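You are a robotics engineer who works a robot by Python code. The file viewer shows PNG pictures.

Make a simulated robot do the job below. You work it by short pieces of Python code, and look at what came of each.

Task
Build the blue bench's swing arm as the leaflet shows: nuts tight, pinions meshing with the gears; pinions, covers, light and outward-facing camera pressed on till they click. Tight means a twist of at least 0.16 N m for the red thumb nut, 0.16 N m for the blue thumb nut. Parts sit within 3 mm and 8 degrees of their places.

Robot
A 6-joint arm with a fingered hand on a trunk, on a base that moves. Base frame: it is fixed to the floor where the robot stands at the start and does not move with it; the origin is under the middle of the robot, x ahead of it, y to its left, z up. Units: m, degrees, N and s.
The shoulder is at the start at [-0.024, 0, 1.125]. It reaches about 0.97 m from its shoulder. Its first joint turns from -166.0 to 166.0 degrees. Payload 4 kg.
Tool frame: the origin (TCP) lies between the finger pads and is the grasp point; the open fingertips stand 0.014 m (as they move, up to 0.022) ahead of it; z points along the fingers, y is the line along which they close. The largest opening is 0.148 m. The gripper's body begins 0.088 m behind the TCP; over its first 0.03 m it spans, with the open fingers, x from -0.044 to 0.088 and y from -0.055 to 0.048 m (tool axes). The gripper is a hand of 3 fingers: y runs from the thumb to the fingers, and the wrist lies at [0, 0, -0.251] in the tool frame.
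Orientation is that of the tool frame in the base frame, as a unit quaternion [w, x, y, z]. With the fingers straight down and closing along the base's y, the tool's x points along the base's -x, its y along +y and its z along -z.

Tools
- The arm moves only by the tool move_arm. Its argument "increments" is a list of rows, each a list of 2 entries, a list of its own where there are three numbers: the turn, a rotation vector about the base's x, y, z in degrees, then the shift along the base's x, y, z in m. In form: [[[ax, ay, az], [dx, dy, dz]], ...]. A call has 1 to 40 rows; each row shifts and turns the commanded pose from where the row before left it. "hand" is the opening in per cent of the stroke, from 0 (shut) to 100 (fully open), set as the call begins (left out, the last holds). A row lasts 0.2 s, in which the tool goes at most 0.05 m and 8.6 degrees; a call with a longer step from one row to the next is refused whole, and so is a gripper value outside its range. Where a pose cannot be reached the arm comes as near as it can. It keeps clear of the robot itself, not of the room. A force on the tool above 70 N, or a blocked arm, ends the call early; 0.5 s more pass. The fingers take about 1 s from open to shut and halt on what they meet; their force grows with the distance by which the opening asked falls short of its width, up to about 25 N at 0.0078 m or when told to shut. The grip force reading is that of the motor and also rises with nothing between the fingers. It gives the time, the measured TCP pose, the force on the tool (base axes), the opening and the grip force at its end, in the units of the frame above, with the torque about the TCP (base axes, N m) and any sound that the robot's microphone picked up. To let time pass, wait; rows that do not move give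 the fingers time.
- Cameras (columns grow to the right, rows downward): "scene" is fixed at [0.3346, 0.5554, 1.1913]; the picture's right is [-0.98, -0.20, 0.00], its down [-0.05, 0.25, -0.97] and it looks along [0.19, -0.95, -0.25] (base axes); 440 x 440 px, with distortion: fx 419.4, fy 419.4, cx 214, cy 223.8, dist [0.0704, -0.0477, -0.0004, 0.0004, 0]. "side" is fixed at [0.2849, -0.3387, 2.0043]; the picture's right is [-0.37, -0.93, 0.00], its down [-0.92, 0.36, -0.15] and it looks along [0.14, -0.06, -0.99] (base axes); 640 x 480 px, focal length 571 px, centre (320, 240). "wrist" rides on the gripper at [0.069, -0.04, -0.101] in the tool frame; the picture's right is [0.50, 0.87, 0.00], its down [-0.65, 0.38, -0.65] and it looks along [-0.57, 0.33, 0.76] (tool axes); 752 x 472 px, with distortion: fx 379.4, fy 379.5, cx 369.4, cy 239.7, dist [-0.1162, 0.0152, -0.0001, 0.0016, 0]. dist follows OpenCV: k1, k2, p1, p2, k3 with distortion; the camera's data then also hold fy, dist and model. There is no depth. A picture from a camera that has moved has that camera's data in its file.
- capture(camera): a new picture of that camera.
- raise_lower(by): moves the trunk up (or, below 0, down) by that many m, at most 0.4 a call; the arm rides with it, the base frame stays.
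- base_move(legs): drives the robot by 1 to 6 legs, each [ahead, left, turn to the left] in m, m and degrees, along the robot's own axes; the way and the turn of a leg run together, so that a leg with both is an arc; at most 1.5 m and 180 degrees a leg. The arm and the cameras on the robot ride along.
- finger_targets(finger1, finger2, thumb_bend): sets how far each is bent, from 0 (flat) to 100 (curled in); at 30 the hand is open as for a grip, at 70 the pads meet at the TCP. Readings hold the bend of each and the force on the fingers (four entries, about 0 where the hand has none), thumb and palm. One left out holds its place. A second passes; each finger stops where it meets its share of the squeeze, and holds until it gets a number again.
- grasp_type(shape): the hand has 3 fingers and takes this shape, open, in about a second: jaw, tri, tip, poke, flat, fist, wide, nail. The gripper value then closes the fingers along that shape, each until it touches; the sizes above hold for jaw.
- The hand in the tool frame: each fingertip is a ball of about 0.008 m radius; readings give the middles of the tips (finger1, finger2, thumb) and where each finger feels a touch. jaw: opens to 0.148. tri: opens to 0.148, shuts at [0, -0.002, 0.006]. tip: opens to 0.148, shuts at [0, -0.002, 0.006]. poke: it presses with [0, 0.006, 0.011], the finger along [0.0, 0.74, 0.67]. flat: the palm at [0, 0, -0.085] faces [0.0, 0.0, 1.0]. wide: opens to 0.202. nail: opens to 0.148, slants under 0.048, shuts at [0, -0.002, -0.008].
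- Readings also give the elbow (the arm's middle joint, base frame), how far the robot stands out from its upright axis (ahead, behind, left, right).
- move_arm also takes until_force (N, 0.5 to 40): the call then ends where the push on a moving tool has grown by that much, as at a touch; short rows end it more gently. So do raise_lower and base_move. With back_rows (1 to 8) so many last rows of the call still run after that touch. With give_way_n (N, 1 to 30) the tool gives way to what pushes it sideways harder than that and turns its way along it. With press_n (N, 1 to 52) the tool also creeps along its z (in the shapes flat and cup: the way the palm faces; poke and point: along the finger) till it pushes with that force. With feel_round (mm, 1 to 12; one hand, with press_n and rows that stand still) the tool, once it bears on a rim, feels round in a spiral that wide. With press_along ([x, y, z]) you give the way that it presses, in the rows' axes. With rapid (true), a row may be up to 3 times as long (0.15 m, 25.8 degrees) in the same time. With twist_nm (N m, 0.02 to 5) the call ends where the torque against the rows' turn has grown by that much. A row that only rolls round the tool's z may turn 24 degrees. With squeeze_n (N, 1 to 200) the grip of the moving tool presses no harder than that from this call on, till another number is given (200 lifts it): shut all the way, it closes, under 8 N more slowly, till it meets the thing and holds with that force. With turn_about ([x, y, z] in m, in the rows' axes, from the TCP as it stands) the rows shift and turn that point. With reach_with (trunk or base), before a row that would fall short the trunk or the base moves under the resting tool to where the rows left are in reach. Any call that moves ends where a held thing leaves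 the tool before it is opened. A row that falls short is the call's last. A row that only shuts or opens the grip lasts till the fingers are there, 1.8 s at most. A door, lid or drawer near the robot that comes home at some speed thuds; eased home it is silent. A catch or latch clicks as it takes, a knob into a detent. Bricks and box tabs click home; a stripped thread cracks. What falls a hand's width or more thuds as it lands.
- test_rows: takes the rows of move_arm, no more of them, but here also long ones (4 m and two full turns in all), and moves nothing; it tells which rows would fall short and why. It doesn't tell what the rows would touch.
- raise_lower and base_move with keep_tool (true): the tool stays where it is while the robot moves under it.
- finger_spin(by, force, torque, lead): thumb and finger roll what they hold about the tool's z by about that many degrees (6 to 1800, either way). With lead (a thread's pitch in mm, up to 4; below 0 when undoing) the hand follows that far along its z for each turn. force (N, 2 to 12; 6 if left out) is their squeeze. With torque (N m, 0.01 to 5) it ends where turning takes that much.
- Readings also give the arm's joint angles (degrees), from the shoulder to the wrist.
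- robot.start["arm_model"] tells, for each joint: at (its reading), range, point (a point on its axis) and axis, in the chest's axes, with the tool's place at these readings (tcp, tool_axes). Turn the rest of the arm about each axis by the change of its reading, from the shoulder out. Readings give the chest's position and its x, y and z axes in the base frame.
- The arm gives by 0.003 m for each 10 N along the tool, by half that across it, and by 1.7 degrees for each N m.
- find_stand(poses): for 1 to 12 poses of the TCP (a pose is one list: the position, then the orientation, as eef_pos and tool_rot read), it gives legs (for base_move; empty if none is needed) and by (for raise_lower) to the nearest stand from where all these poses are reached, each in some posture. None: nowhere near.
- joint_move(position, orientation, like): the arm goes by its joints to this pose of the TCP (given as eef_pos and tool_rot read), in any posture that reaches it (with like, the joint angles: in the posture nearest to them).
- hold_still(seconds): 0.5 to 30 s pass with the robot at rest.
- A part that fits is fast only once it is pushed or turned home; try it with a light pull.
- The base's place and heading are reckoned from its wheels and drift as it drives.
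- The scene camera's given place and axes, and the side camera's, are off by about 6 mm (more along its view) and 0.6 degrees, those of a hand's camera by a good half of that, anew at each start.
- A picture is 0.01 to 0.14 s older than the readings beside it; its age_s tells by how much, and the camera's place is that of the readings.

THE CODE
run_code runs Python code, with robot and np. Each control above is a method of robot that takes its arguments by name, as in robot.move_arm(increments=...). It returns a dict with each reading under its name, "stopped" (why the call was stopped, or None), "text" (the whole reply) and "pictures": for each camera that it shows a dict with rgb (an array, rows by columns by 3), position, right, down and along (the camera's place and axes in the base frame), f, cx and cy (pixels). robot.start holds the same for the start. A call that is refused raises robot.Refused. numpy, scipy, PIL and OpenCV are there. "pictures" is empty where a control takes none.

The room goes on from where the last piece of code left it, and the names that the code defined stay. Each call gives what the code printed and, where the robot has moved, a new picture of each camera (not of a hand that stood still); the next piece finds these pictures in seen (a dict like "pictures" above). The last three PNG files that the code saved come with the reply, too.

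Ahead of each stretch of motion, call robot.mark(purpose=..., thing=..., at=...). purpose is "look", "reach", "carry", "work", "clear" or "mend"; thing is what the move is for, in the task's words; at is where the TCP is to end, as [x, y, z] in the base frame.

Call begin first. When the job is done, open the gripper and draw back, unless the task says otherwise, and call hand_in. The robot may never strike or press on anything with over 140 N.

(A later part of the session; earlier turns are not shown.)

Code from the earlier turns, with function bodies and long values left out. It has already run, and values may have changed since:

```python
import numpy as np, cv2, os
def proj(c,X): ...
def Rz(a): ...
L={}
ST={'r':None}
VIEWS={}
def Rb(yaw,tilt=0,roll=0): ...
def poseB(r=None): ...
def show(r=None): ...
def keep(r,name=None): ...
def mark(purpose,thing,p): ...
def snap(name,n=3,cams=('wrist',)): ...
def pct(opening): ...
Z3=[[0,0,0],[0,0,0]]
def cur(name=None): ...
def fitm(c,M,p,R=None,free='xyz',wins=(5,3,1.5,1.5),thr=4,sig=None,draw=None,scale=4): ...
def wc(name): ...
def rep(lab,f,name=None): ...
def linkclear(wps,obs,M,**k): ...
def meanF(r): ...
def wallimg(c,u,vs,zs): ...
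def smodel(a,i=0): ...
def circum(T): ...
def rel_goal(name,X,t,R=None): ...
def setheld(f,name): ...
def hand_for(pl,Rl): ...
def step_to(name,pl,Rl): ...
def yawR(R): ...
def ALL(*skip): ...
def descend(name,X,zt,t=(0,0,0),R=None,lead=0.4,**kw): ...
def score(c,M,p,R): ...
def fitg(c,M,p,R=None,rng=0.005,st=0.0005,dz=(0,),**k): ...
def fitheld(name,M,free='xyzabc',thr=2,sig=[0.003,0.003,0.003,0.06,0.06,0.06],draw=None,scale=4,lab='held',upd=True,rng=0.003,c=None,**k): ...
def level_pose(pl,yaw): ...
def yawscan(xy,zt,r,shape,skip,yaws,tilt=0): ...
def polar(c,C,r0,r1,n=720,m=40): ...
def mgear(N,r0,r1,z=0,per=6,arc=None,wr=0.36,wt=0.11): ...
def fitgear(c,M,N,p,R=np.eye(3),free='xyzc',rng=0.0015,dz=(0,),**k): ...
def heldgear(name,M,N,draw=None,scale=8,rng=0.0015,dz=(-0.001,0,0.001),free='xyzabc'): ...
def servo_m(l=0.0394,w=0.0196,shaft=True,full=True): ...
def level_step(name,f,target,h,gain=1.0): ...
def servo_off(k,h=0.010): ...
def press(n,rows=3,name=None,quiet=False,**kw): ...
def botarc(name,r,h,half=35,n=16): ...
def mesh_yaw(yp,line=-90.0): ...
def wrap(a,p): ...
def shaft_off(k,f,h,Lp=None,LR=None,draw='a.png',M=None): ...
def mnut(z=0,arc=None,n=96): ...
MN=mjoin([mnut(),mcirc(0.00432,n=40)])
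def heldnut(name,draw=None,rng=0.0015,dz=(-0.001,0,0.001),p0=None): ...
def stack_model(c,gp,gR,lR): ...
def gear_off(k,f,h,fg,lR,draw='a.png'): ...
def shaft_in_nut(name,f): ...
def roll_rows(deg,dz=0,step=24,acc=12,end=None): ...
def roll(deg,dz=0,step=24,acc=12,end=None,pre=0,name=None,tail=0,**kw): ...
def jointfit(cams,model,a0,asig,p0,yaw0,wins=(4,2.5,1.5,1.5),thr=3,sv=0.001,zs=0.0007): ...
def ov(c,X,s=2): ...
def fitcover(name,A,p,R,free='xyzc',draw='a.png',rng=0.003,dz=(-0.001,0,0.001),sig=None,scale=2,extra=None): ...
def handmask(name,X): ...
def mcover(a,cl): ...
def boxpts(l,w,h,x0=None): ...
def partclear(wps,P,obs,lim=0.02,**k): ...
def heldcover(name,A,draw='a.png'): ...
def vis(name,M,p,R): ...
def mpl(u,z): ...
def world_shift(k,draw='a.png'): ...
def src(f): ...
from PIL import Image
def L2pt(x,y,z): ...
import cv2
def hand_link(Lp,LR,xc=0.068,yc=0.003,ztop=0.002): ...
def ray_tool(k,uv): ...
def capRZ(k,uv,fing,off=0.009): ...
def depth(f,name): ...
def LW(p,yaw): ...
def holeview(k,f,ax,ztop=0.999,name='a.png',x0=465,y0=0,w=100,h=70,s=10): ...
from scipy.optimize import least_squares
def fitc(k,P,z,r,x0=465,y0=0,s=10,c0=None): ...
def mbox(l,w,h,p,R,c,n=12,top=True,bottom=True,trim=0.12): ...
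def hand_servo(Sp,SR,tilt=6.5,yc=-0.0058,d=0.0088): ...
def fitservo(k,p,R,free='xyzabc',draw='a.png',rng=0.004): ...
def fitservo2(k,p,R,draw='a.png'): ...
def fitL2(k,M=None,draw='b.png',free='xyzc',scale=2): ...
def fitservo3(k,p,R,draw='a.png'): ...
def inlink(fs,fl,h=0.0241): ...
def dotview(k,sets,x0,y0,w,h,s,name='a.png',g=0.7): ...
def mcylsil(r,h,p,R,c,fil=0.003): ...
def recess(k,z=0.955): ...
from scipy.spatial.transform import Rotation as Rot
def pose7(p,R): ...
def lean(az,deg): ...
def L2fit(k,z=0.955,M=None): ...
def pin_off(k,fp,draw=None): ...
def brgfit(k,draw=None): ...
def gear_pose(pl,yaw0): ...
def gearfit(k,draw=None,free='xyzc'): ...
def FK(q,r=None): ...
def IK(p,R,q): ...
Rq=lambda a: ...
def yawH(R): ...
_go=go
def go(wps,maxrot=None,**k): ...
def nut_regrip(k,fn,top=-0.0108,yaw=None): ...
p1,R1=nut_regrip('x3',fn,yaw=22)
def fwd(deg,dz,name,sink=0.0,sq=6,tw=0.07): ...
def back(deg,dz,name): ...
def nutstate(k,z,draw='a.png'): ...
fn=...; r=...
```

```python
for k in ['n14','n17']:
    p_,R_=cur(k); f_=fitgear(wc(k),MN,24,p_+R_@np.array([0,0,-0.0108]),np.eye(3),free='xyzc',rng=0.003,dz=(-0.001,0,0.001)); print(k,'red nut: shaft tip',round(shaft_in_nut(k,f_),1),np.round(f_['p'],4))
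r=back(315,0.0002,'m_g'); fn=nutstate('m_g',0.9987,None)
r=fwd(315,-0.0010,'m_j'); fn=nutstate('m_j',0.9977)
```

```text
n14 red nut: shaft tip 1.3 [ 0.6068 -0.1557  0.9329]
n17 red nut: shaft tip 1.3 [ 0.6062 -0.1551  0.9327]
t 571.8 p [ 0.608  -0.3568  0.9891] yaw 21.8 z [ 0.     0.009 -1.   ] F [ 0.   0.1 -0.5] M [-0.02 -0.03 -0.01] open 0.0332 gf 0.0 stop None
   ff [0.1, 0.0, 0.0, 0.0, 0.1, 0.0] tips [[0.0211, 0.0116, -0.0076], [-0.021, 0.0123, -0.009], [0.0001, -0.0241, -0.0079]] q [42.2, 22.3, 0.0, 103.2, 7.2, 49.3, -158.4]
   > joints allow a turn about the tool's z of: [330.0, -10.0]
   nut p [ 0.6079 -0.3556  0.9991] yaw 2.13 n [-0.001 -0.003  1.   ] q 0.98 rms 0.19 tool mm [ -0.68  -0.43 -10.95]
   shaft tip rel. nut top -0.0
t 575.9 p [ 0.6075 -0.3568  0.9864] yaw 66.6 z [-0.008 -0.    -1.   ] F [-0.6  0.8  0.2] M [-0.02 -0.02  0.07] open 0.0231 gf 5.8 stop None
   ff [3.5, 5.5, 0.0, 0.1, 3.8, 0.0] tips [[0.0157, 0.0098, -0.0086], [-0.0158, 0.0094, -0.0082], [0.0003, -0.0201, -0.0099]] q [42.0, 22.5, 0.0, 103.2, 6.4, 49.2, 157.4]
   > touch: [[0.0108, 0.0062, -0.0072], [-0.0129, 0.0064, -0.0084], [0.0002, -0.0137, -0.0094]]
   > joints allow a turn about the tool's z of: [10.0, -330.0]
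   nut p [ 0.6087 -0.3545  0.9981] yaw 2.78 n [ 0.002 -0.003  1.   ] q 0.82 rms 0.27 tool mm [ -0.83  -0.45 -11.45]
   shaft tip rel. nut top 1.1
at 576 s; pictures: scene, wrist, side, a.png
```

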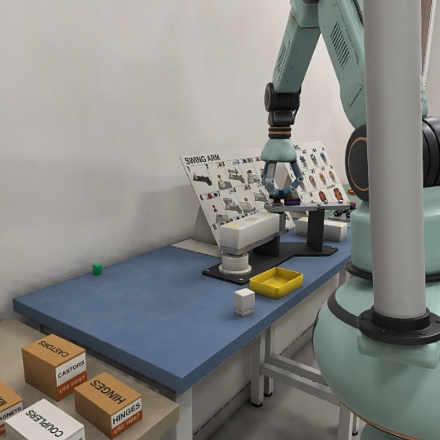

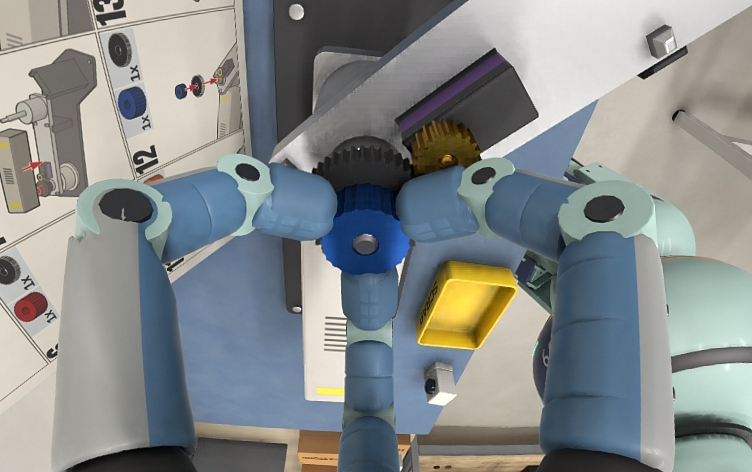

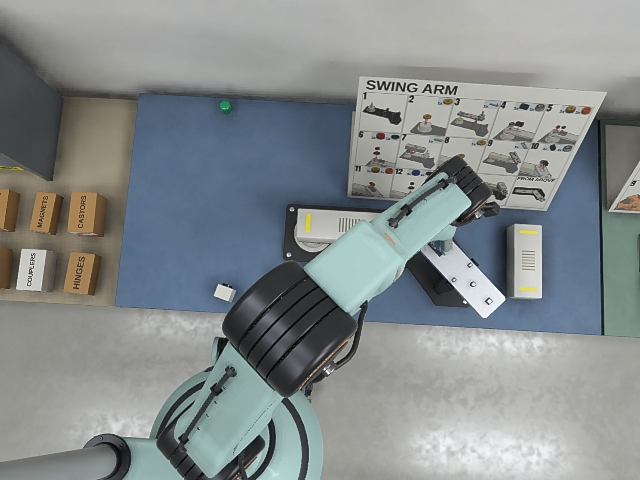

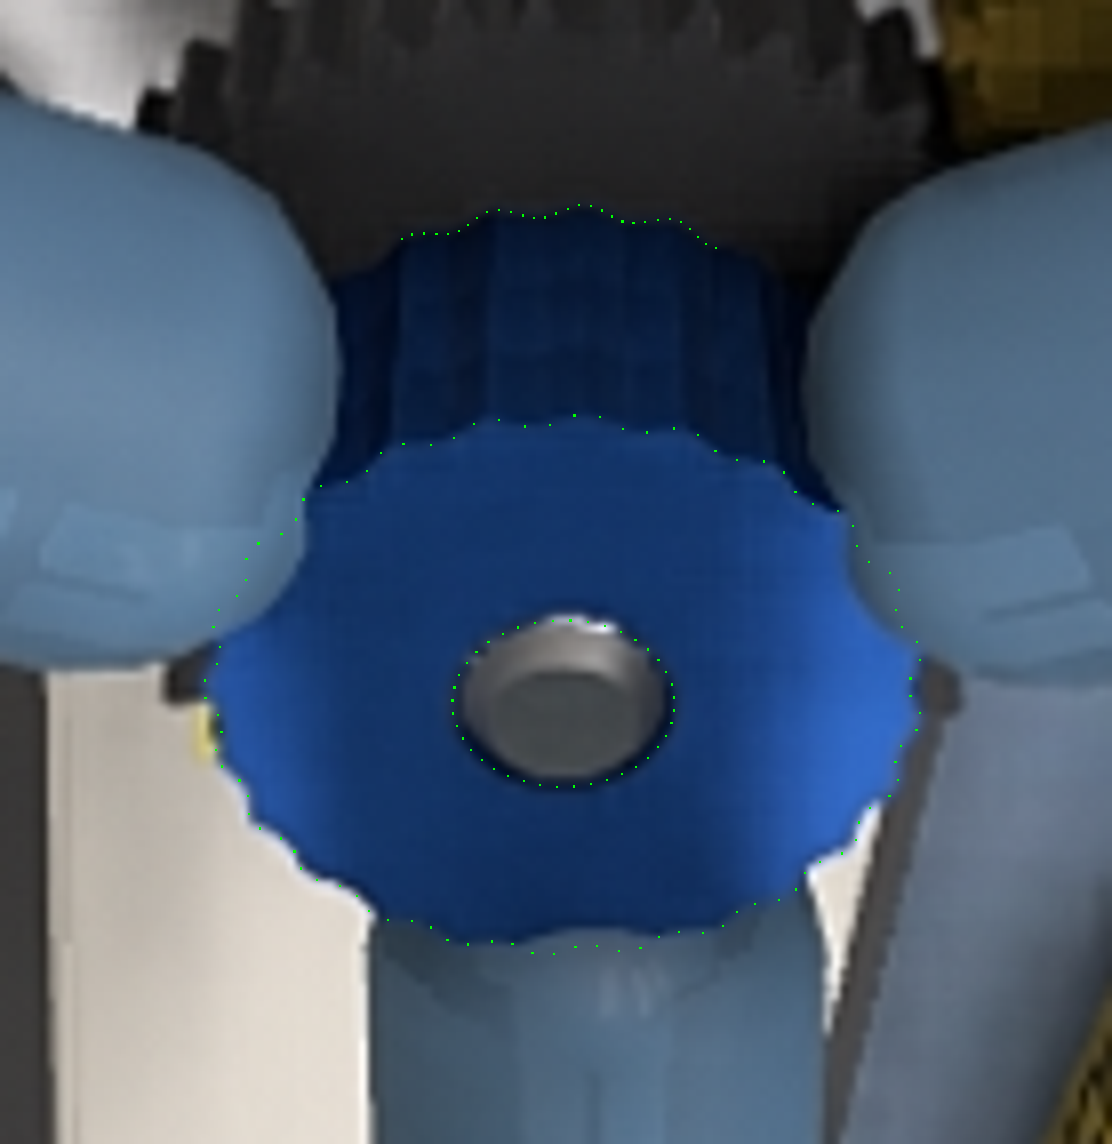

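```python
r=back(195,0.0003,'m_k'); fn=nutstate('m_k',0.998,None)
r=robot.move_arm(increments=[Z3,Z3]+roll_rows(150,-0.0004,step=10,acc=5),hand=0,squeeze_n=6,twist_nm=0.07); keep(r); show(r)
ST['cmd']=poseB(r) if r['stopped'] else (ST['cmd'][0]+[0,0,-0.0004],Rz(-150)@ST['cmd'][1])
snap('m_m'); fn=nutstate('m_m',0.9975)
```

```text
t 579.1 p [ 0.6079 -0.357   0.9867] yaw -98.1 z [ 0.007 -0.    -1.   ] F [-0.2 -0.2 -0.7] M [ 0.01 -0.    0.02] open 0.0322 gf 0.1 stop None
   ff [0.0, 0.1, 0.2, 0.0, 0.0, 0.0] tips [[0.0211, 0.0119, -0.0082], [-0.0216, 0.0124, -0.0079], [-0.0005, -0.0247, -0.0078]] q [42.3, 22.2, 0.0, 103.8, 7.3, 48.4, -38.7]
   > joints allow a turn about the tool's z of: [210.0, -130.0]
   nut p [ 0.6095 -0.3568  0.9982] yaw 2.79 n [-0.002  0.004  1.   ] q 0.90 rms 0.24 tool mm [ -0.12   0.23 -11.3 ]
   shaft tip rel. nut top 1.0
t 582.5 p [ 0.6075 -0.3568  0.9865] yaw -173.6 z [-0.001 -0.002 -1.   ] F [-1.1  0.3  0.4] M [-0.01  0.02  0.07] open 0.0232 gf 5.9 stop stopped in row 12: the torque grew by the amount asked; the commanded pose is now the measured one
   ff [3.3, 4.6, 0.0, 0.0, 3.8, 0.0] tips [[0.0176, 0.0085, -0.0094], [-0.0174, 0.0082, -0.0091], [0.0, -0.0197, -0.0082]] q [42.1, 22.2, 0.0, 103.7, 6.7, 48.6, 37.4]
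   > touch: [[0.0126, 0.0059, -0.0095], [-0.0104, 0.0065, -0.0082], [0.0017, -0.0137, -0.0074]]
   > joints allow a turn about the tool's z of: [130.0, -210.0]
   > stopped in row 12: the torque grew by the amount asked; the commanded pose is now the measured one
   nut p [ 0.6077 -0.3563  0.9963] yaw -3.12 n [-0.001  0.008  1.   ] q 0.81 rms 0.28 tool mm [ -0.17  -0.47 -11.33]
   shaft tip rel. nut top 1.2
at 582 s; pictures: scene, wrist, side, a.png
```

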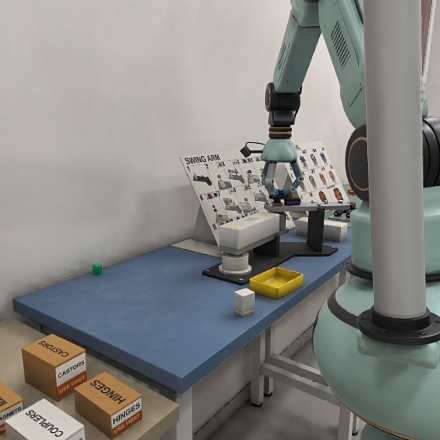

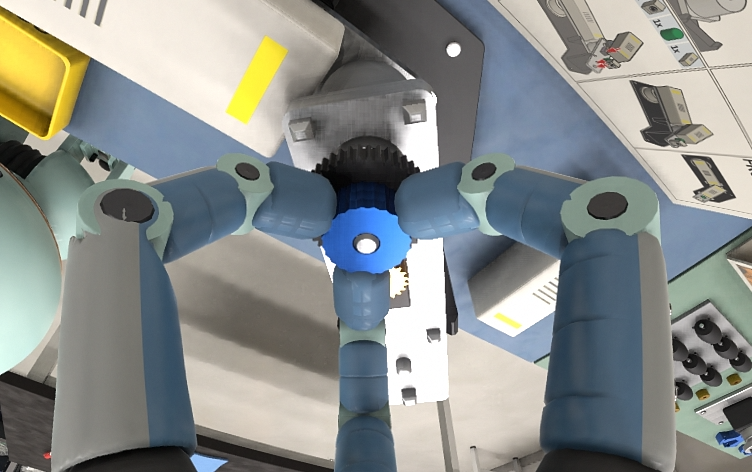

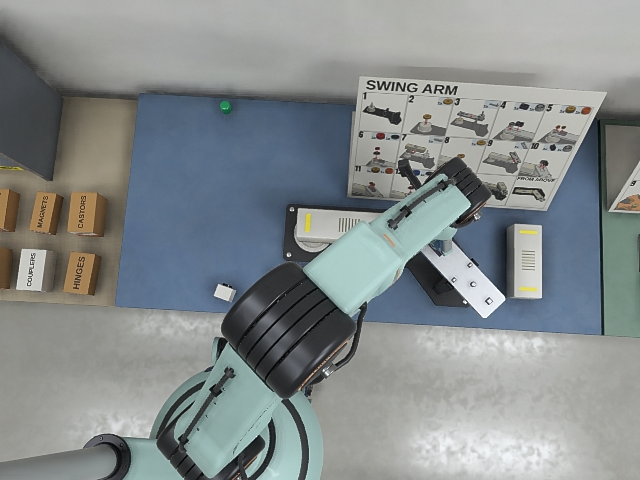

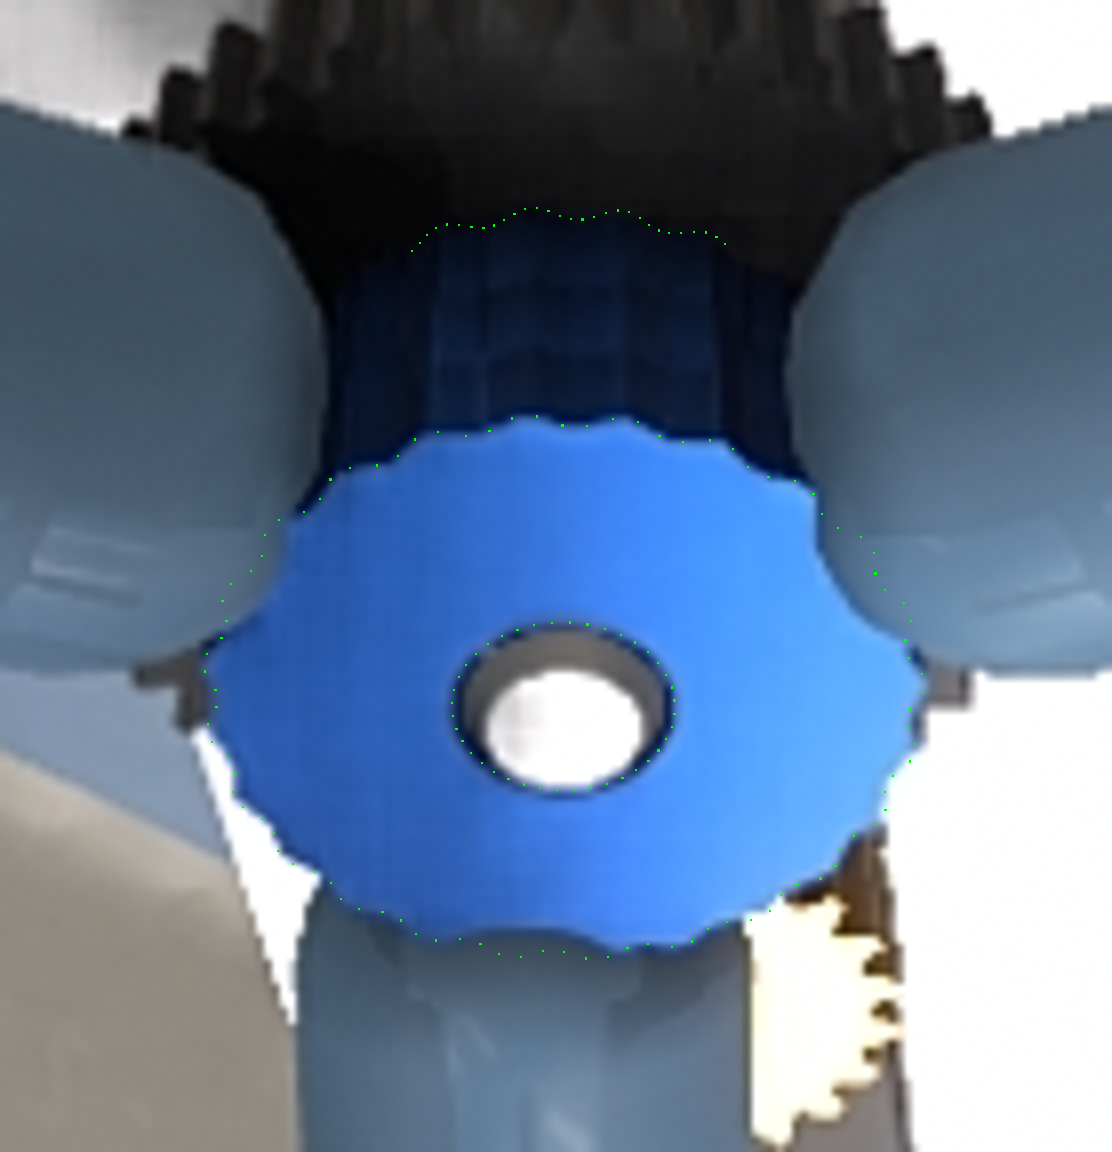

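```python
r=robot.move_arm(increments=[Z3,Z3],hand=0,squeeze_n=13); keep(r); show(r)
r=robot.move_arm(increments=[[[0,0,-3],[0,0,0]]]*14,twist_nm=0.18); keep(r); show(r); print(r['text'][:0],[l for l in r['text'].split('\n') if 'heard' in l])
ST['cmd']=poseB(r); snap('m_n'); fn=nutstate('m_n',0.997,None)
Ms=[robot.hold_still(seconds=0.5)['moment']]; print(Ms)
```

```text
t 583.0 p [ 0.6075 -0.3568  0.9863] yaw -173.6 z [-0.001 -0.004 -1.   ] F [-1.6  0.  -0.1] M [-0.04  0.    0.05] open 0.0233 gf 8.5 stop None
   ff [5.5, 6.6, 0.0, 0.0, 6.0, 0.0] tips [[0.0176, 0.0085, -0.0094], [-0.0174, 0.0082, -0.0091], [0.0005, -0.0193, -0.0089]] q [42.1, 22.2, 0.0, 103.7, 6.7, 48.5, 37.4]
   > mean force: [-0.67, 1.11, -0.28]
   > touch: [[0.0126, 0.0068, -0.0098], [-0.0113, 0.0069, -0.0069], [0.0015, -0.0135, -0.0078]]
   > joints allow a turn about the tool's z of: [130.0, -210.0]
t 585.4 p [ 0.607  -0.3565  0.9862] yaw 170.6 z [ 0.001 -0.004 -1.   ] F [-1.5  1.7  0.1] M [-0.04 -0.04  0.15] open 0.0231 gf 12.9 stop stopped in row 6: the torque grew by the amount asked; the commanded pose is now the measured one
   ff [10.5, 9.9, 0.0, 0.0, 10.1, 0.0] tips [[0.0178, 0.0082, -0.0087], [-0.0163, 0.0088, -0.009], [0.0005, -0.0193, -0.0089]] q [42.1, 22.1, 0.0, 103.9, 6.7, 48.3, 53.1]
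   > touch: [[0.0117, 0.0073, -0.0069], [-0.0101, 0.0081, -0.0065], [0.0005, -0.014, -0.0085]]
   > joints allow a turn about the tool's z of: [120.0, -220.0]
   > stopped in row 6: the torque grew by the amount asked; the commanded pose is now the measured one
 []
   nut p [ 0.6078 -0.3559  0.9975] yaw 4.82 n [0.004 0.001 1.   ] q 0.82 rms 0.28 tool mm [  0.16  -0.06 -11.38]
   shaft tip rel. nut top 1.3
[[-0.05, -0.01, 0.23]]
at 586 s; pictures: scene, wrist, side
```

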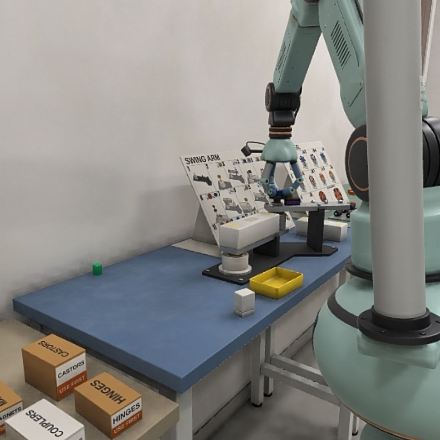

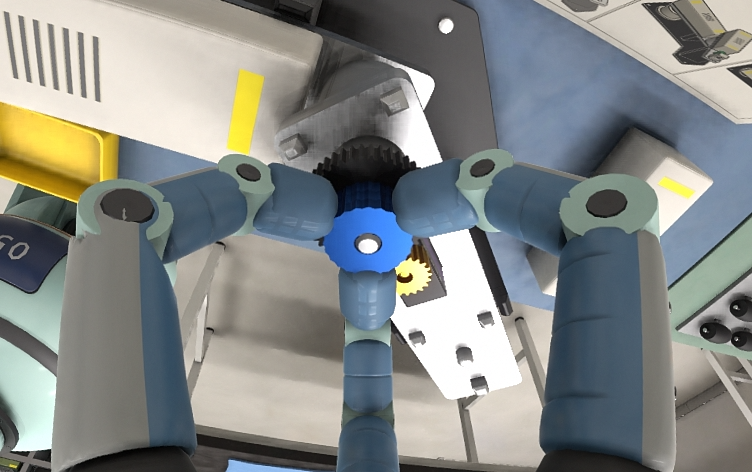

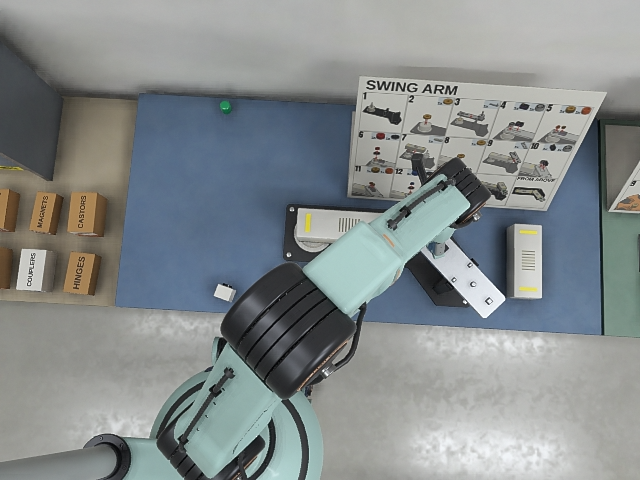

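```python
r=robot.move_arm(increments=[[[0,0,-2],[0,0,0]]]*3,twist_nm=0.12); keep(r); show(r); print([l for l in r['text'].split('\n') if 'heard' in l])
ST['cmd']=poseB(r) if r['stopped'] else (ST['cmd'][0],Rz(-6)@ST['cmd'][1])
Ms=[r['moment'][2]]
for i in range(5):
    x=robot.capture(camera='wrist'); Ms.append(x['moment'][2] if 'moment' in x else None)
print(Ms)
if Ms[-1] is None: print([robot.hold_still(seconds=0.5)['moment'][2] for i in range(3)])
snap('m_o'); fn=nutstate('m_o',0.997,None)
```

```text
t 586.9 p [ 0.6074 -0.3565  0.9863] yaw 164.7 z [ 0.002 -0.002 -1.   ] F [-0.3  0.6  0.1] M [-0.04 -0.01  0.22] open 0.0234 gf 12.6 stop None
   ff [10.6, 11.1, 0.0, 0.0, 8.9, 0.0] tips [[0.0167, 0.0082, -0.0091], [-0.0163, 0.0088, -0.009], [0.0005, -0.0193, -0.0089]] q [42.1, 22.2, 0.0, 103.8, 6.7, 48.4, 59.1]
   > touch: [[0.0112, 0.0076, -0.0044], [-0.0098, 0.008, -0.0059], [-0.0001, -0.0146, -0.0089]]
   > joints allow a turn about the tool's z of: [110.0, -230.0]
[]
[0.22, None, None, None, None, None]
[0.23, 0.25, 0.26]
   nut p [ 0.606  -0.3566  0.9985] yaw 1.92 n [0.004 0.006 1.   ] q 0.83 rms 0.27 tool mm [ -0.42   0.14 -11.24]
   shaft tip rel. nut top 1.2
at 588 s; pictures: scene, wrist, side
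```

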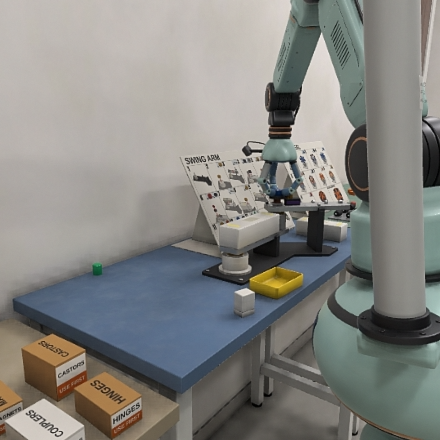

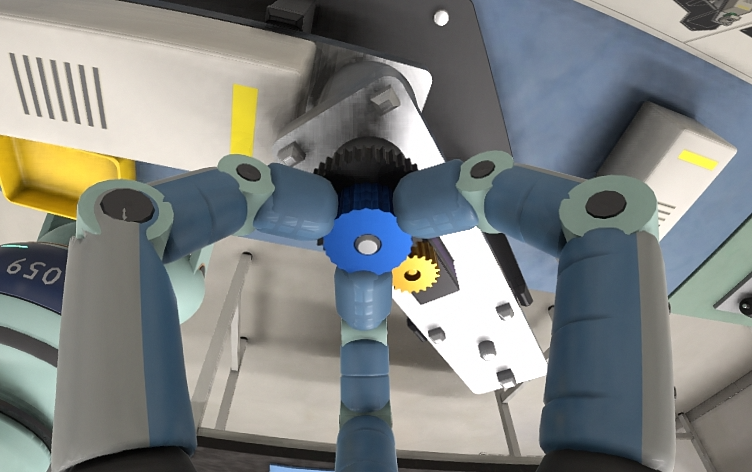

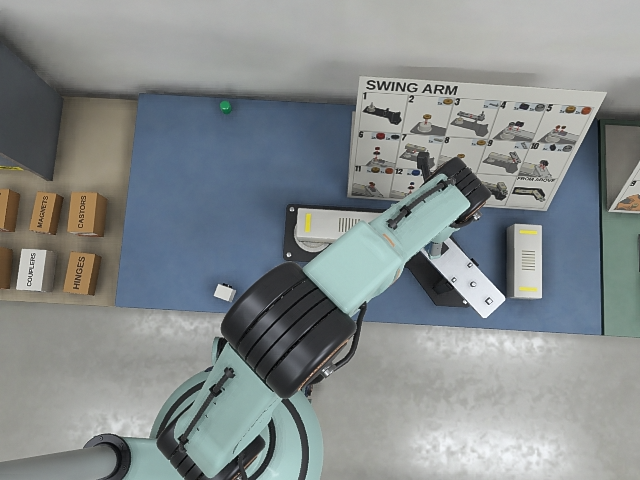

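```python
print({k:np.round(L[k],4).tolist() for k in ['leafTL','leafTR','leafBR','coverS','cam']})
A0=np.array([0.689,-0.225,0.8203]); up=np.array([0.84-0.689,0,1.078-0.8203]); Hh=np.linalg.norm(up); up/=Hh
def leafview(k,v0,v1,h0,h1,s=4000):
    c=wc(k); vs=np.linspace(v0,v1,int(abs(v1-v0)*s)); hs=np.linspace(h1,h0,int((h1-h0)*s))
    P=np.array([[A0[0],0,A0[2]]])+np.stack(np.meshgrid(vs,hs),-1).reshape(-1,2)@np.array([[0,1,0],up])
    uv=np.array(proj(c,P)).reshape(len(hs),len(vs),-1)[...,:2].astype(np.float32)
    return cv2.remap(c['rgb'],uv[...,0],uv[...,1],cv2.INTER_CUBIC)
ims=[leafview(k,-0.37,-0.66,-0.005,0.105) for k in ['l2_up','s2_h2','x2','p2_up']]
Image.fromarray(np.vstack(ims[:2])).save('a.png'); Image.fromarray(np.vstack(ims[2:])).save('b.png')
```

```text
{'leafTL': [0.6589, -0.5588, 1.0807], 'leafTR': [0.4771, -0.9429, 1.0761], 'leafBR': [0.3419, -0.8748, 0.8182], 'coverS': [0.2593, -0.7791, 0.86], 'cam': [0.4256, -0.1849, 0.855]}
at 588 s; pictures: a.png, b.png
```

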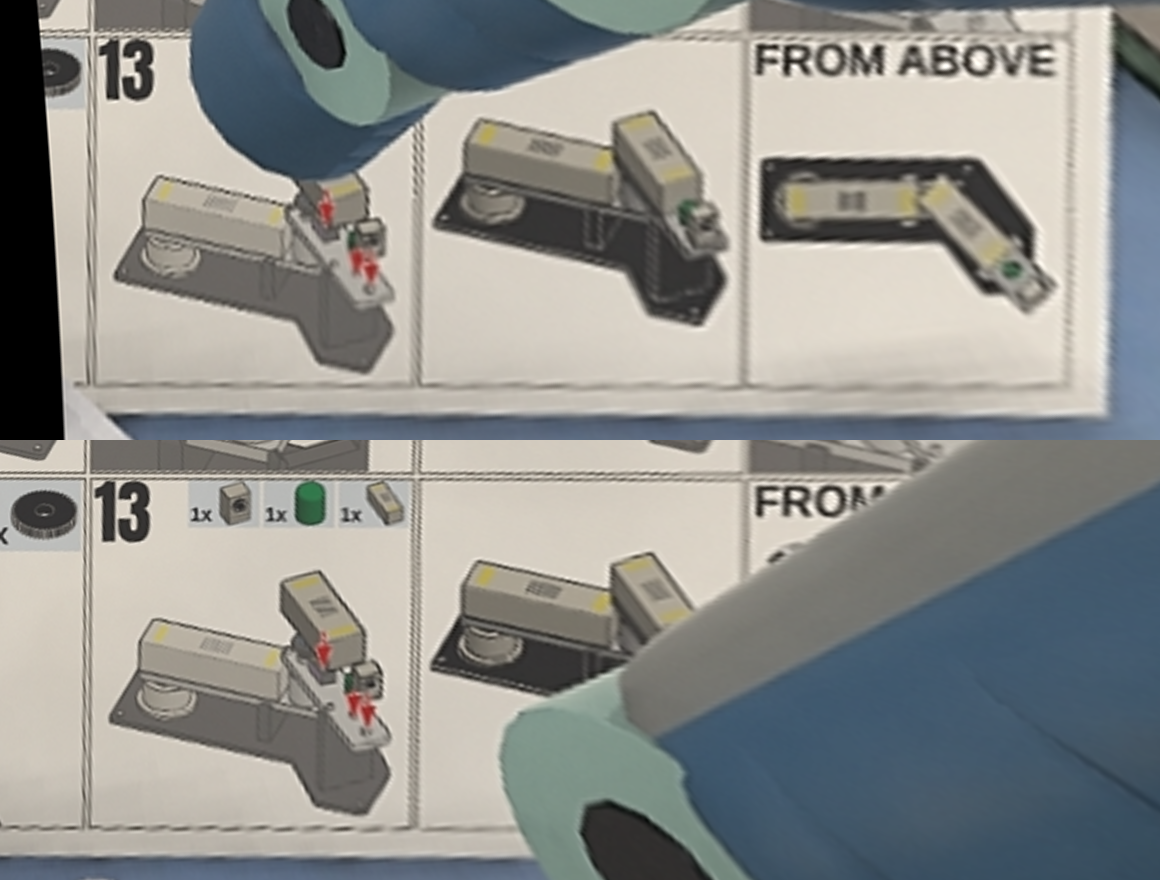

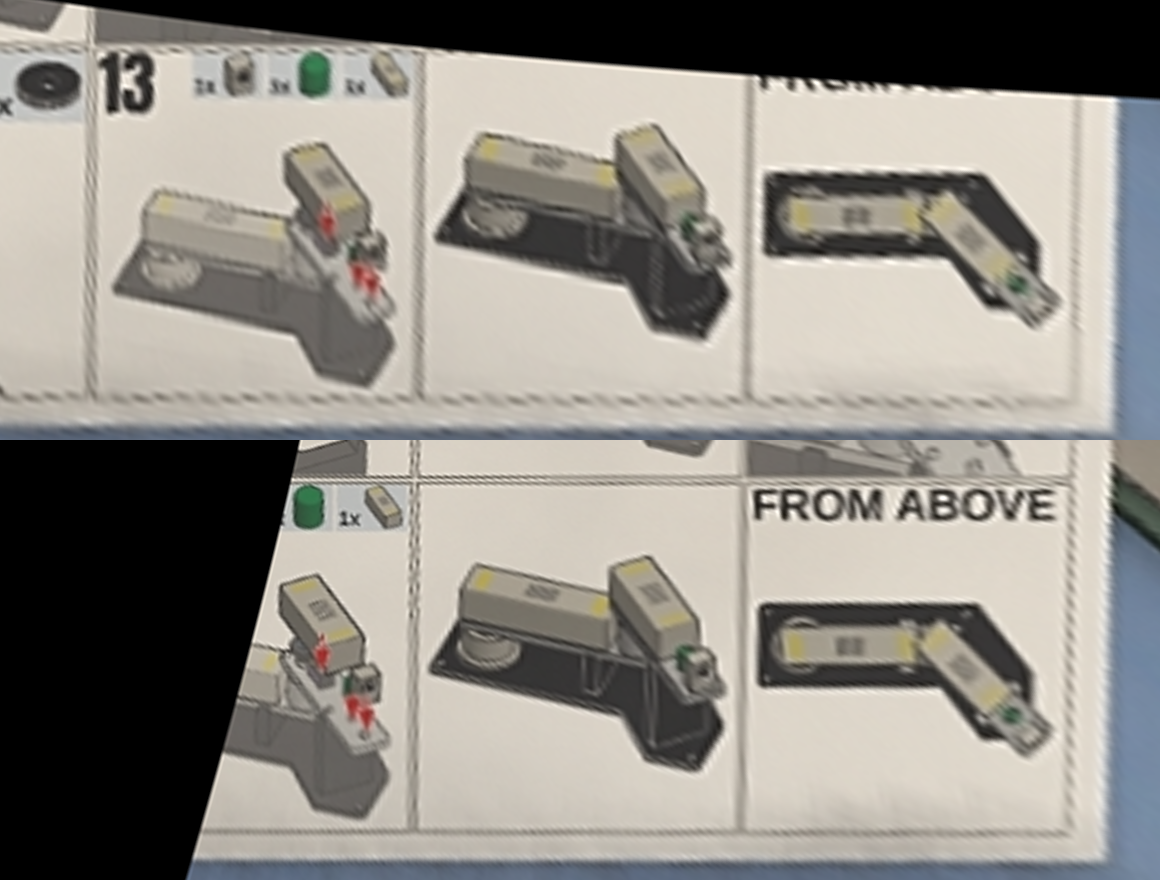

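```python
def tile(k,P,half,s,g=0.9):
    c=wc(k); q=np.array(proj(c,np.array(P))).ravel()[:2].astype(int); q=np.clip(q,[half,half],[752-half,472-half])
    return cv2.resize((255*(c['rgb'][q[1]-half:q[1]+half,q[0]-half:q[0]+half]/255.)**g).astype(np.uint8),(s,s),interpolation=cv2.INTER_CUBIC),q-half
CP=(0.467,0.012,0.84)
cand=[]
for k,v in VIEWS.items():
    if 'wrist' not in v: continue
    c=v['wrist']; d=np.array(CP)-np.array(c['position']); z=d@np.array(c['along'])
    if z<0.05: continue
    q=np.array(proj(c,np.array(CP))).ravel()
    if 20<q[0]<732 and 20<q[1]<452: cand.append((round(np.linalg.norm(d),3),k,q[:2].round().tolist(),round(np.degrees(np.arctan2(-d[1],-d[0])))))
cand.sort(); print(cand[:40])
```

```text
[(np.float64(0.167), 'c2', [109.0, 152.0], 64), (np.float64(0.176), 'p2_g', [244.0, 339.0], 102), (np.float64(0.178), 'p2_dn', [246.0, 334.0], 102), (np.float64(0.18), 'c3', [134.0, 127.0], 63), (np.float64(0.193), 'p2_l', [243.0, 290.0], 100), (np.float64(0.194), 'c1', [156.0, 117.0], 63), (np.float64(0.196), 'p2_hov', [252.0, 289.0], 101), (np.float64(0.224), 'p2', [253.0, 396.0], 98), (np.float64(0.224), 'p4', [257.0, 403.0], 99), (np.float64(0.225), 'p3', [253.0, 398.0], 98), (np.float64(0.234), 'p5', [261.0, 364.0], 98), (np.float64(0.241), 'p1', [262.0, 348.0], 98), (np.float64(0.316), 'n18', [81.0, 126.0], -27), (np.float64(0.316), 'n19', [82.0, 127.0], -27), (np.float64(0.317), 'k1', [38.0, 92.0], 48), (np.float64(0.317), 'n15', [88.0, 249.0], -34), (np.float64(0.318), 'n16', [95.0, 256.0], -35), (np.float64(0.318), 'n17', [97.0, 257.0], -35), (np.float64(0.324), 'n11', [631.0, 274.0], -65), (np.float64(0.324), 'n13', [629.0, 273.0], -65), (np.float64(0.325), 'n9', [629.0, 271.0], -65), (np.float64(0.345), 'n8', [283.0, 351.0], -45), (np.float64(0.347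), 'n10', [414.0, 356.0], -53), (np.float64(0.348), 'n12', [415.0, 360.0], -53), (np.float64(0.397), 'w2', [164.0, 436.0], 42), (np.float64(0.442), 'd1', [289.0, 361.0], -70), (np.float64(0.442), 'k7', [289.0, 361.0], -70), (np.float64(0.481), 'h8', [231.0, 331.0], -80), (np.float64(0.504), 'm_i2', [688.0, 300.0], -78), (np.float64(0.505), 'm_g', [684.0, 285.0], -78), (np.float64(0.505), 'x2', [130.0, 361.0], -59), (np.float64(0.507), 'm_c', [684.0, 286.0], -78), (np.float64(0.507), 'm_e', [681.0, 286.0], -78), (np.float64(0.508), 'm_a', [683.0, 282.0], -78), (np.float64(0.51), 'm_i', [678.0, 285.0], -78), (np.float64(0.514), 'h16', [307.0, 378.0], -66), (np.float64(0.516), 'h15', [307.0, 375.0], -66), (np.float64(0.516), 'm_h', [673.0, 277.0], -78), (np.float64(0.518), 'h14', [306.0, 368.0], -66), (np.float64(0.523), 'h11', [305.0, 350.0], -66)]
at 588 s; pictures: none, as the robot has not moved
```

```python
T_=[]; 
for k,h in [('c2',70),('c1',70),('p2_dn',75),('p2_hov',70),('n18',40),('n16',40),('n8',40),('n11',40)]:
    im,o=tile(k,CP,h,400); print(k,o,h); T_.append(im)
Image.fromarray(np.vstack([np.hstack(T_[:4]),np.hstack(T_[4:])])).save('a.png')
```

```text
c2 [34 78] 70
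c1 [81 43] 70
p2_dn [167 257] 75
p2_hov [179 216] 70
n18 [37 84] 40
n16 [ 51 214] 40
n8 [240 310] 40
n11 [589 231] 40
at 588 s; pictures: a.png
```

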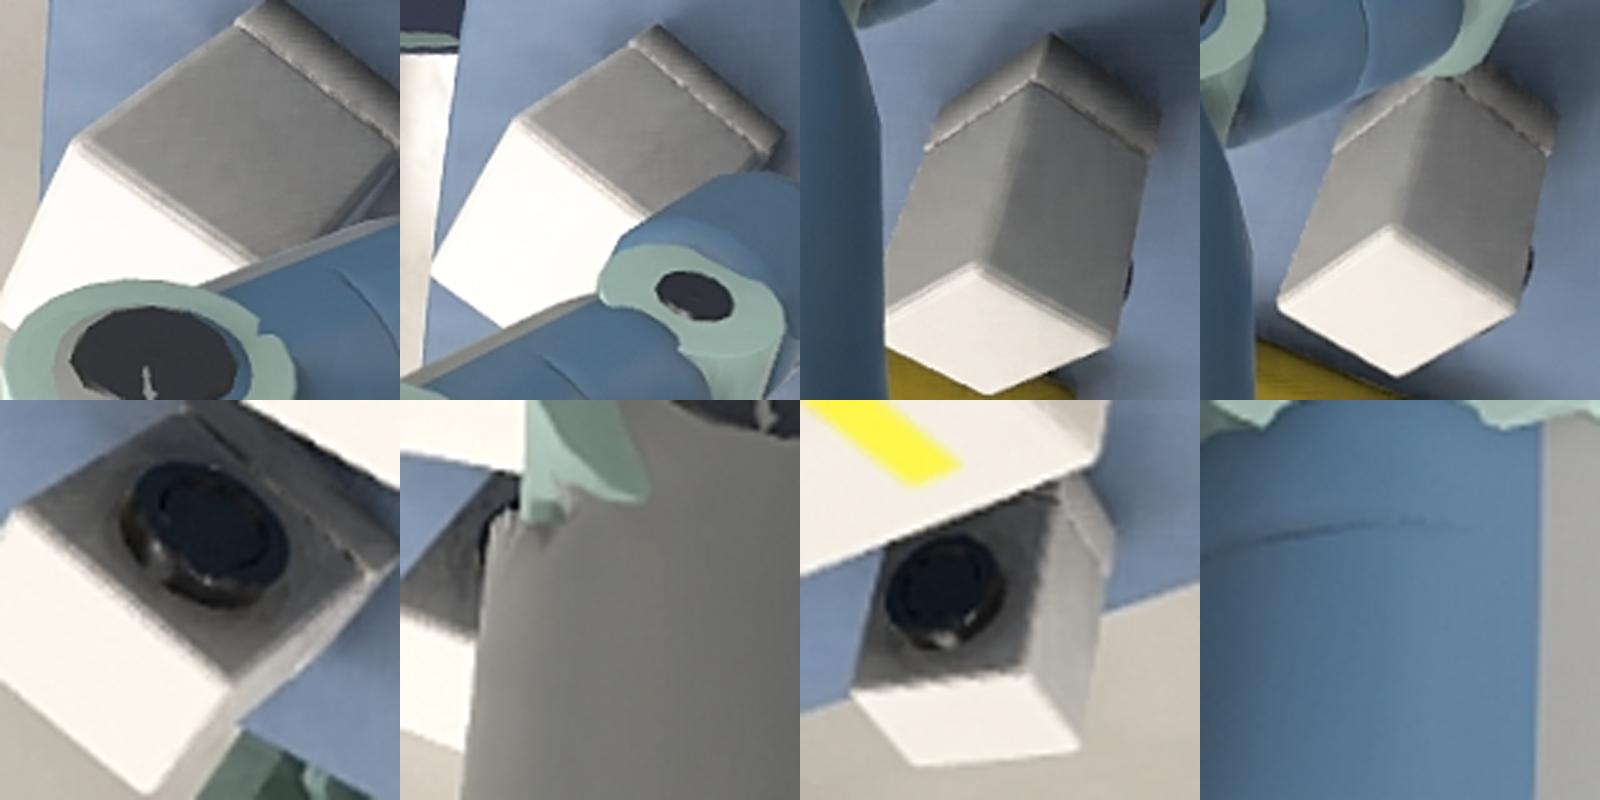

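```python
obs=[]
def add(k,o,h,px,name): obs.append((k,np.array(px)*(2*h/400.)-0.5+o,name))
# name: (sx,sy,top) with x = lens direction
for px,nm in [((192,224),(-1,1,1)),((76,302),(-1,-1,1)),((198,377),(1,-1,1)),((318,306),(1,1,1)),((358,120),(1,1,0)),((140,118),(-1,-1,0))]: add('p2_hov',(179,216),70,px,nm)
for px,nm in [((252,32),(-1,1,0)),((140,108),(-1,-1,0)),((360,110),(1,1,0)),((175,262),(-1,1,1)),((314,341),(1,1,1)),((190,395),(1,-1,1))]: add('p2_dn',(167,257),75,px,nm)
for px,nm in [((120,118),(-1,1,1)),((30,275),(-1,-1,1)),((258,24),(-1,1,0)),((386,134),(1,1,0))]: add('c1',(81,43),70,px,nm)
for px,nm in [((14,112),(1,-1,1)),((230,288),(1,1,1)),((148,395),(-1,1,1))]: add('n18',(37,84),40,px,nm)
def resid(a):
    out=[]
    for k,uv,(sx,sy,t) in obs:
        X=np.array([a[0],a[1],0.8197])+Rz(a[2])@np.array([sx*a[3]/2,sy*a[4]/2,t*a[5]]); out+=list(np.array(proj(wc(k),X)).ravel()[:2]-uv)
    return out
o=least_squares(resid,[0.467,0.012,-16,0.028,0.03,0.04],x_scale=[1e-3,1e-3,1,1e-3,1e-3,1e-3]); print(o.x,np.round(o.fun,1))
for k in ['p2_hov','p2_dn','c1','c2']:
    c=wc(k); p_=np.array([o.x[0],o.x[1],0.8197+o.x[5]]); R_=Rz(o.x[2]); M=vis(k,mbox(o.x[3],o.x[4],o.x[5],p_,R_,c),p_,R_)
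    f_=fitg(c,M,p_,R_,rng=0.003,dz=(-0.001,0,0.001),free='xyzc',thr=2,draw='a.png' if k=='p2_hov' else None,scale=5); rep(k,f_)
```

```text
[  0.4698   0.0144 -14.9443   0.0254   0.0205   0.0423] [ -9.9   5.1   4.5  -3.1   7.   -4.1  -7.6   4.4  -8.4   4.    6.4  -3.2  -8.1   4.2   7.8  -5.1  -6.4   3.8  -6.3   0.2  -5.4  -1.4  10.6  -7.7  -5.7   9.5
   6.4  -8.1  -6.   10.4  -5.2   8.2  38.   27.3 -33.6 -31.3 -32.4 -27.5]
   p2_hov p [0.4713 0.02   0.8629] yaw -15.95 n [0. 0. 1.] q 0.80 rms 0.21
   p2_dn p [0.4724 0.0145 0.862 ] yaw -16.16 n [0. 0. 1.] q 0.75 rms 0.23
   c1 p [0.4673 0.0148 0.8555] yaw -16.22 n [0. 0. 1.] q 0.86 rms 0.19
   c2 p [0.4694 0.0149 0.8585] yaw -15.76 n [0. 0. 1.] q 0.87 rms 0.25
at 588 s; pictures: a.png
```

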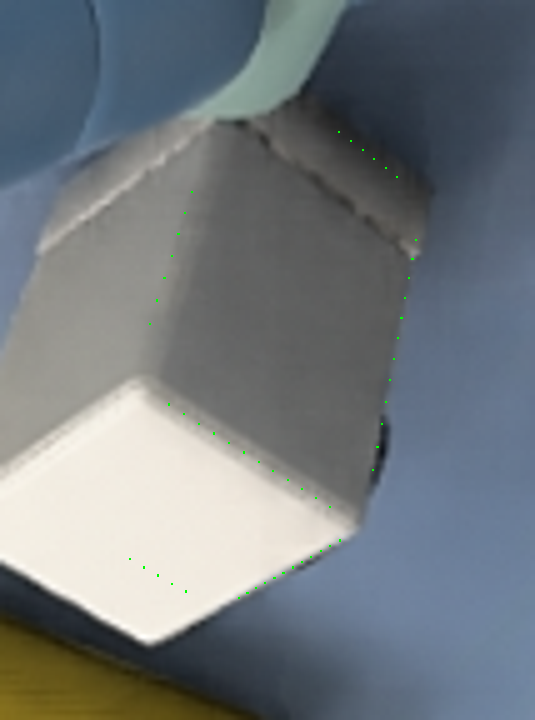

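```python
obs=obs[:-3]
for px,nm in [((14,112),(1,1,1)),((230,288),(1,-1,1)),((148,395),(-1,-1,1))]: add('n18',(37,84),40,px,nm)
o=least_squares(resid,[0.467,0.012,-16,0.028,0.03,0.04],x_scale=[1e-3,1e-3,1,1e-3,1e-3,1e-3]); print(o.x,np.round(o.fun,1))
best=[]
for l_ in (0.028,0.029,0.030):
  for w_ in (0.028,0.029,0.030,0.031,0.032):
    for h_ in (0.040,0.042,0.044):
        s=0; fs_=[]
        for k in ['p2_hov','p2_dn','c1']:
            c=wc(k); p_=np.array([o.x[0],o.x[1],0.8197+h_]); R_=Rz(o.x[2]); M=vis(k,mbox(l_,w_,h_,p_,R_,c),p_,R_)
            f_=fitm(c,M,p_,R_,free='xyzc',thr=2,wins=(5,3,1.5)); s+=f_['q']-0.5*f_['rms']; fs_.append(np.round(f_['p'],4).tolist())
        best.append((round(s,2),l_,w_,h_,fs_))
best.sort(reverse=True)
for b_ in best[:6]: print(b_)
```

```text
[  0.4696   0.0148 -16.3705   0.025    0.0308   0.0436] [-2.1  1.9 -2.6  2.5 -1.4  1.2 -1.   2.2 -2.2 -0.7  0.8  0.4  0.2 -1.3  1.6 -1.8  0.5 -0.8  2.3 -1.6  2.  -2.4  1.3 -2.6 -0.8 -0.1 -0.3  0.1  0.3  1.3  0.1
  0.4  0.9 -1.1 -0.  -0.5 -0.5  0.1]
(np.float64(2.39), 0.029, 0.03, 0.044, [[0.4746, -0.0019, 0.8494], [0.4726, 0.0018, 0.8571], [0.4728, 0.0167, 0.8671]])
(np.float64(2.36), 0.029, 0.031, 0.044, [[0.4744, -0.0024, 0.8493], [0.4723, 0.0018, 0.8575], [0.4727, 0.0164, 0.8673]])
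(np.float64(2.36), 0.029, 0.028, 0.044, [[0.4748, -0.0007, 0.8495], [0.4729, 0.0029, 0.8573], [0.4648, 0.0065, 0.8484]])
(np.float64(2.26), 0.028, 0.03, 0.044, [[0.4734, 0.0026, 0.8529], [0.4716, 0.0056, 0.8593], [0.4722, 0.0168, 0.8669]])
(np.float64(2.18), 0.03, 0.03, 0.044, [[0.4695, 0.0111, 0.8591], [0.4663, 0.0175, 0.8657], [0.4733, 0.0166, 0.8671]])
(np.float64(2.17), 0.028, 0.031, 0.042, [[0.469, 0.014, 0.8619], [0.4711, 0.0095, 0.8607], [0.4747, 0.0199, 0.8729]])
at 588 s; pictures: none, as the robot has not moved
```

```python
import inspect
print(poseB() if 'poseB' in globals() else None)
print(ST.keys())
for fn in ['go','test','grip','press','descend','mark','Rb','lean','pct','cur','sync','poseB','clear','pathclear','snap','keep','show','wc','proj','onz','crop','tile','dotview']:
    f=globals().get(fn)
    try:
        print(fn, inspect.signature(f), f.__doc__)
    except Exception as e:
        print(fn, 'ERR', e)
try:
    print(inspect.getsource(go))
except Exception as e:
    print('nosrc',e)
print(list(VIEWS.keys())[-60:])
```

```text
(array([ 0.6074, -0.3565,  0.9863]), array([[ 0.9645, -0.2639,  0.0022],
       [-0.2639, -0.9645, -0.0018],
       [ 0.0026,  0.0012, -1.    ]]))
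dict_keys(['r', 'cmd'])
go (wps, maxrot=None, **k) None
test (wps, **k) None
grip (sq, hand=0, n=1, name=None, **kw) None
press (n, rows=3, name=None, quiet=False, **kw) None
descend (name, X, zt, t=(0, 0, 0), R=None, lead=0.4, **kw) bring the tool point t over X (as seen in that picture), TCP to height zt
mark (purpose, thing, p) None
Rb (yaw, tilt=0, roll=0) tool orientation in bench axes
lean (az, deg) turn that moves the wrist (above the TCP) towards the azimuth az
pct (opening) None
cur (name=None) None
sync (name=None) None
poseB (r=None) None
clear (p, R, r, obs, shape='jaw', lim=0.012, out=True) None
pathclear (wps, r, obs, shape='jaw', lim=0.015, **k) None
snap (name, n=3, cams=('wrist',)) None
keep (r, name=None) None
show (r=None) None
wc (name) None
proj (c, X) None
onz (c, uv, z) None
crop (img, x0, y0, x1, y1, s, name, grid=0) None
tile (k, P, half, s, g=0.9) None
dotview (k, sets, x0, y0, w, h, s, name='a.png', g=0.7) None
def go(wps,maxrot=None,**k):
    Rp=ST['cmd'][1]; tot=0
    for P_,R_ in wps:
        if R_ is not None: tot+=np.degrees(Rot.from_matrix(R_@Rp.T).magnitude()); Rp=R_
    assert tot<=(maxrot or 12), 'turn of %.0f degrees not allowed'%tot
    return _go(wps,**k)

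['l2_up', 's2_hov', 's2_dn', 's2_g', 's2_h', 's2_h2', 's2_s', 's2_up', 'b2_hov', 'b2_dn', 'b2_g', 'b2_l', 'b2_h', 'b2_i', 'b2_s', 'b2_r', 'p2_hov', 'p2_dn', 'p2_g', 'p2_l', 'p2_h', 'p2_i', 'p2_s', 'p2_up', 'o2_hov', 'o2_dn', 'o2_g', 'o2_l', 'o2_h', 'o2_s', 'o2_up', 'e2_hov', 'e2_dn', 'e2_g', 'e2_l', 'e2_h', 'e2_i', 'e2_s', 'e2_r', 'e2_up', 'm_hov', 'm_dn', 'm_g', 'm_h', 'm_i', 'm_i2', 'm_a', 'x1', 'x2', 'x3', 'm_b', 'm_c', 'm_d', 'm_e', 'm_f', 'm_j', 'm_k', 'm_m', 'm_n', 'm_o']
at 588 s; pictures: none, as the robot has not moved
```

```python
S=robot.capture(camera='side')['pictures']['side']; Image.fromarray(S['rgb']).resize((1280,960),Image.BICUBIC).save('a.png')
S2=robot.capture(camera='scene')['pictures']['scene']; Image.fromarray(S2['rgb']).resize((880,880),Image.BICUBIC).save('b.png')
Image.fromarray(np.vstack([wc('l2_up')['rgb'],wc('s2_up')['rgb']])).save('c.png')
print(ST['r'].keys()); print(ST['r']['text'])
```

```text
dict_keys(['stopped', 'text', 't', 'eef_pos', 'tool_rot', 'wrist_force', 'moment', 'opening', 'gripper_force', 'shape', 'bend', 'finger forces', 'fingertips', 'touch', 'joint angles', 'elbow', "joints allow a turn about the tool's z of", 'trunk travel left (down, up)', 'robot x, y, heading', 'stands out', 'chest position', 'chest axes', 'pictures'])
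t: 586.9
eef_pos: [0.4005, -0.5794, 0.9863]
tool_rot: [0.001, 0.939, -0.344, 0.001]
wrist_force: [0.0, 0.7, 0.1]
moment: [-0.04, 0.01, 0.22]
opening: 0.0234
gripper_force: 12.6
shape: nail
bend: [70.0, 70.0, 57.0]
finger forces: [10.6, 11.1, 0.0, 0.0, 8.9, 0.0]
fingertips: [[0.0167, 0.0082, -0.0091], [-0.0163, 0.0088, -0.009], [0.0005, -0.0193, -0.0089]]
touch: [[0.0112, 0.0076, -0.0044], [-0.0098, 0.008, -0.0059], [-0.0001, -0.0146, -0.0089]]
joint angles: [42.1, 22.2, 0.0, 103.8, 6.7, 48.4, 59.1]
elbow: [0.3019, -0.3137, 1.4373]
joints allow a turn about the tool's z of: [110.0, -230.0]
trunk travel left (down, up): [-0.275, 0.042]
robot x, y, heading: [0.2171, -0.1382, -24.9]
stands out: [0.453, 0.278, 0.354, 0.38]
chest position: [0.1687, -0.1175, 1.1291]
chest axes: [[0.8996, -0.4162, -0.1322], [0.4199, 0.9076, -0.0001], [0.12, -0.0554, 0.9912]]
at 588 s; pictures: a.png, b.png, c.png
```

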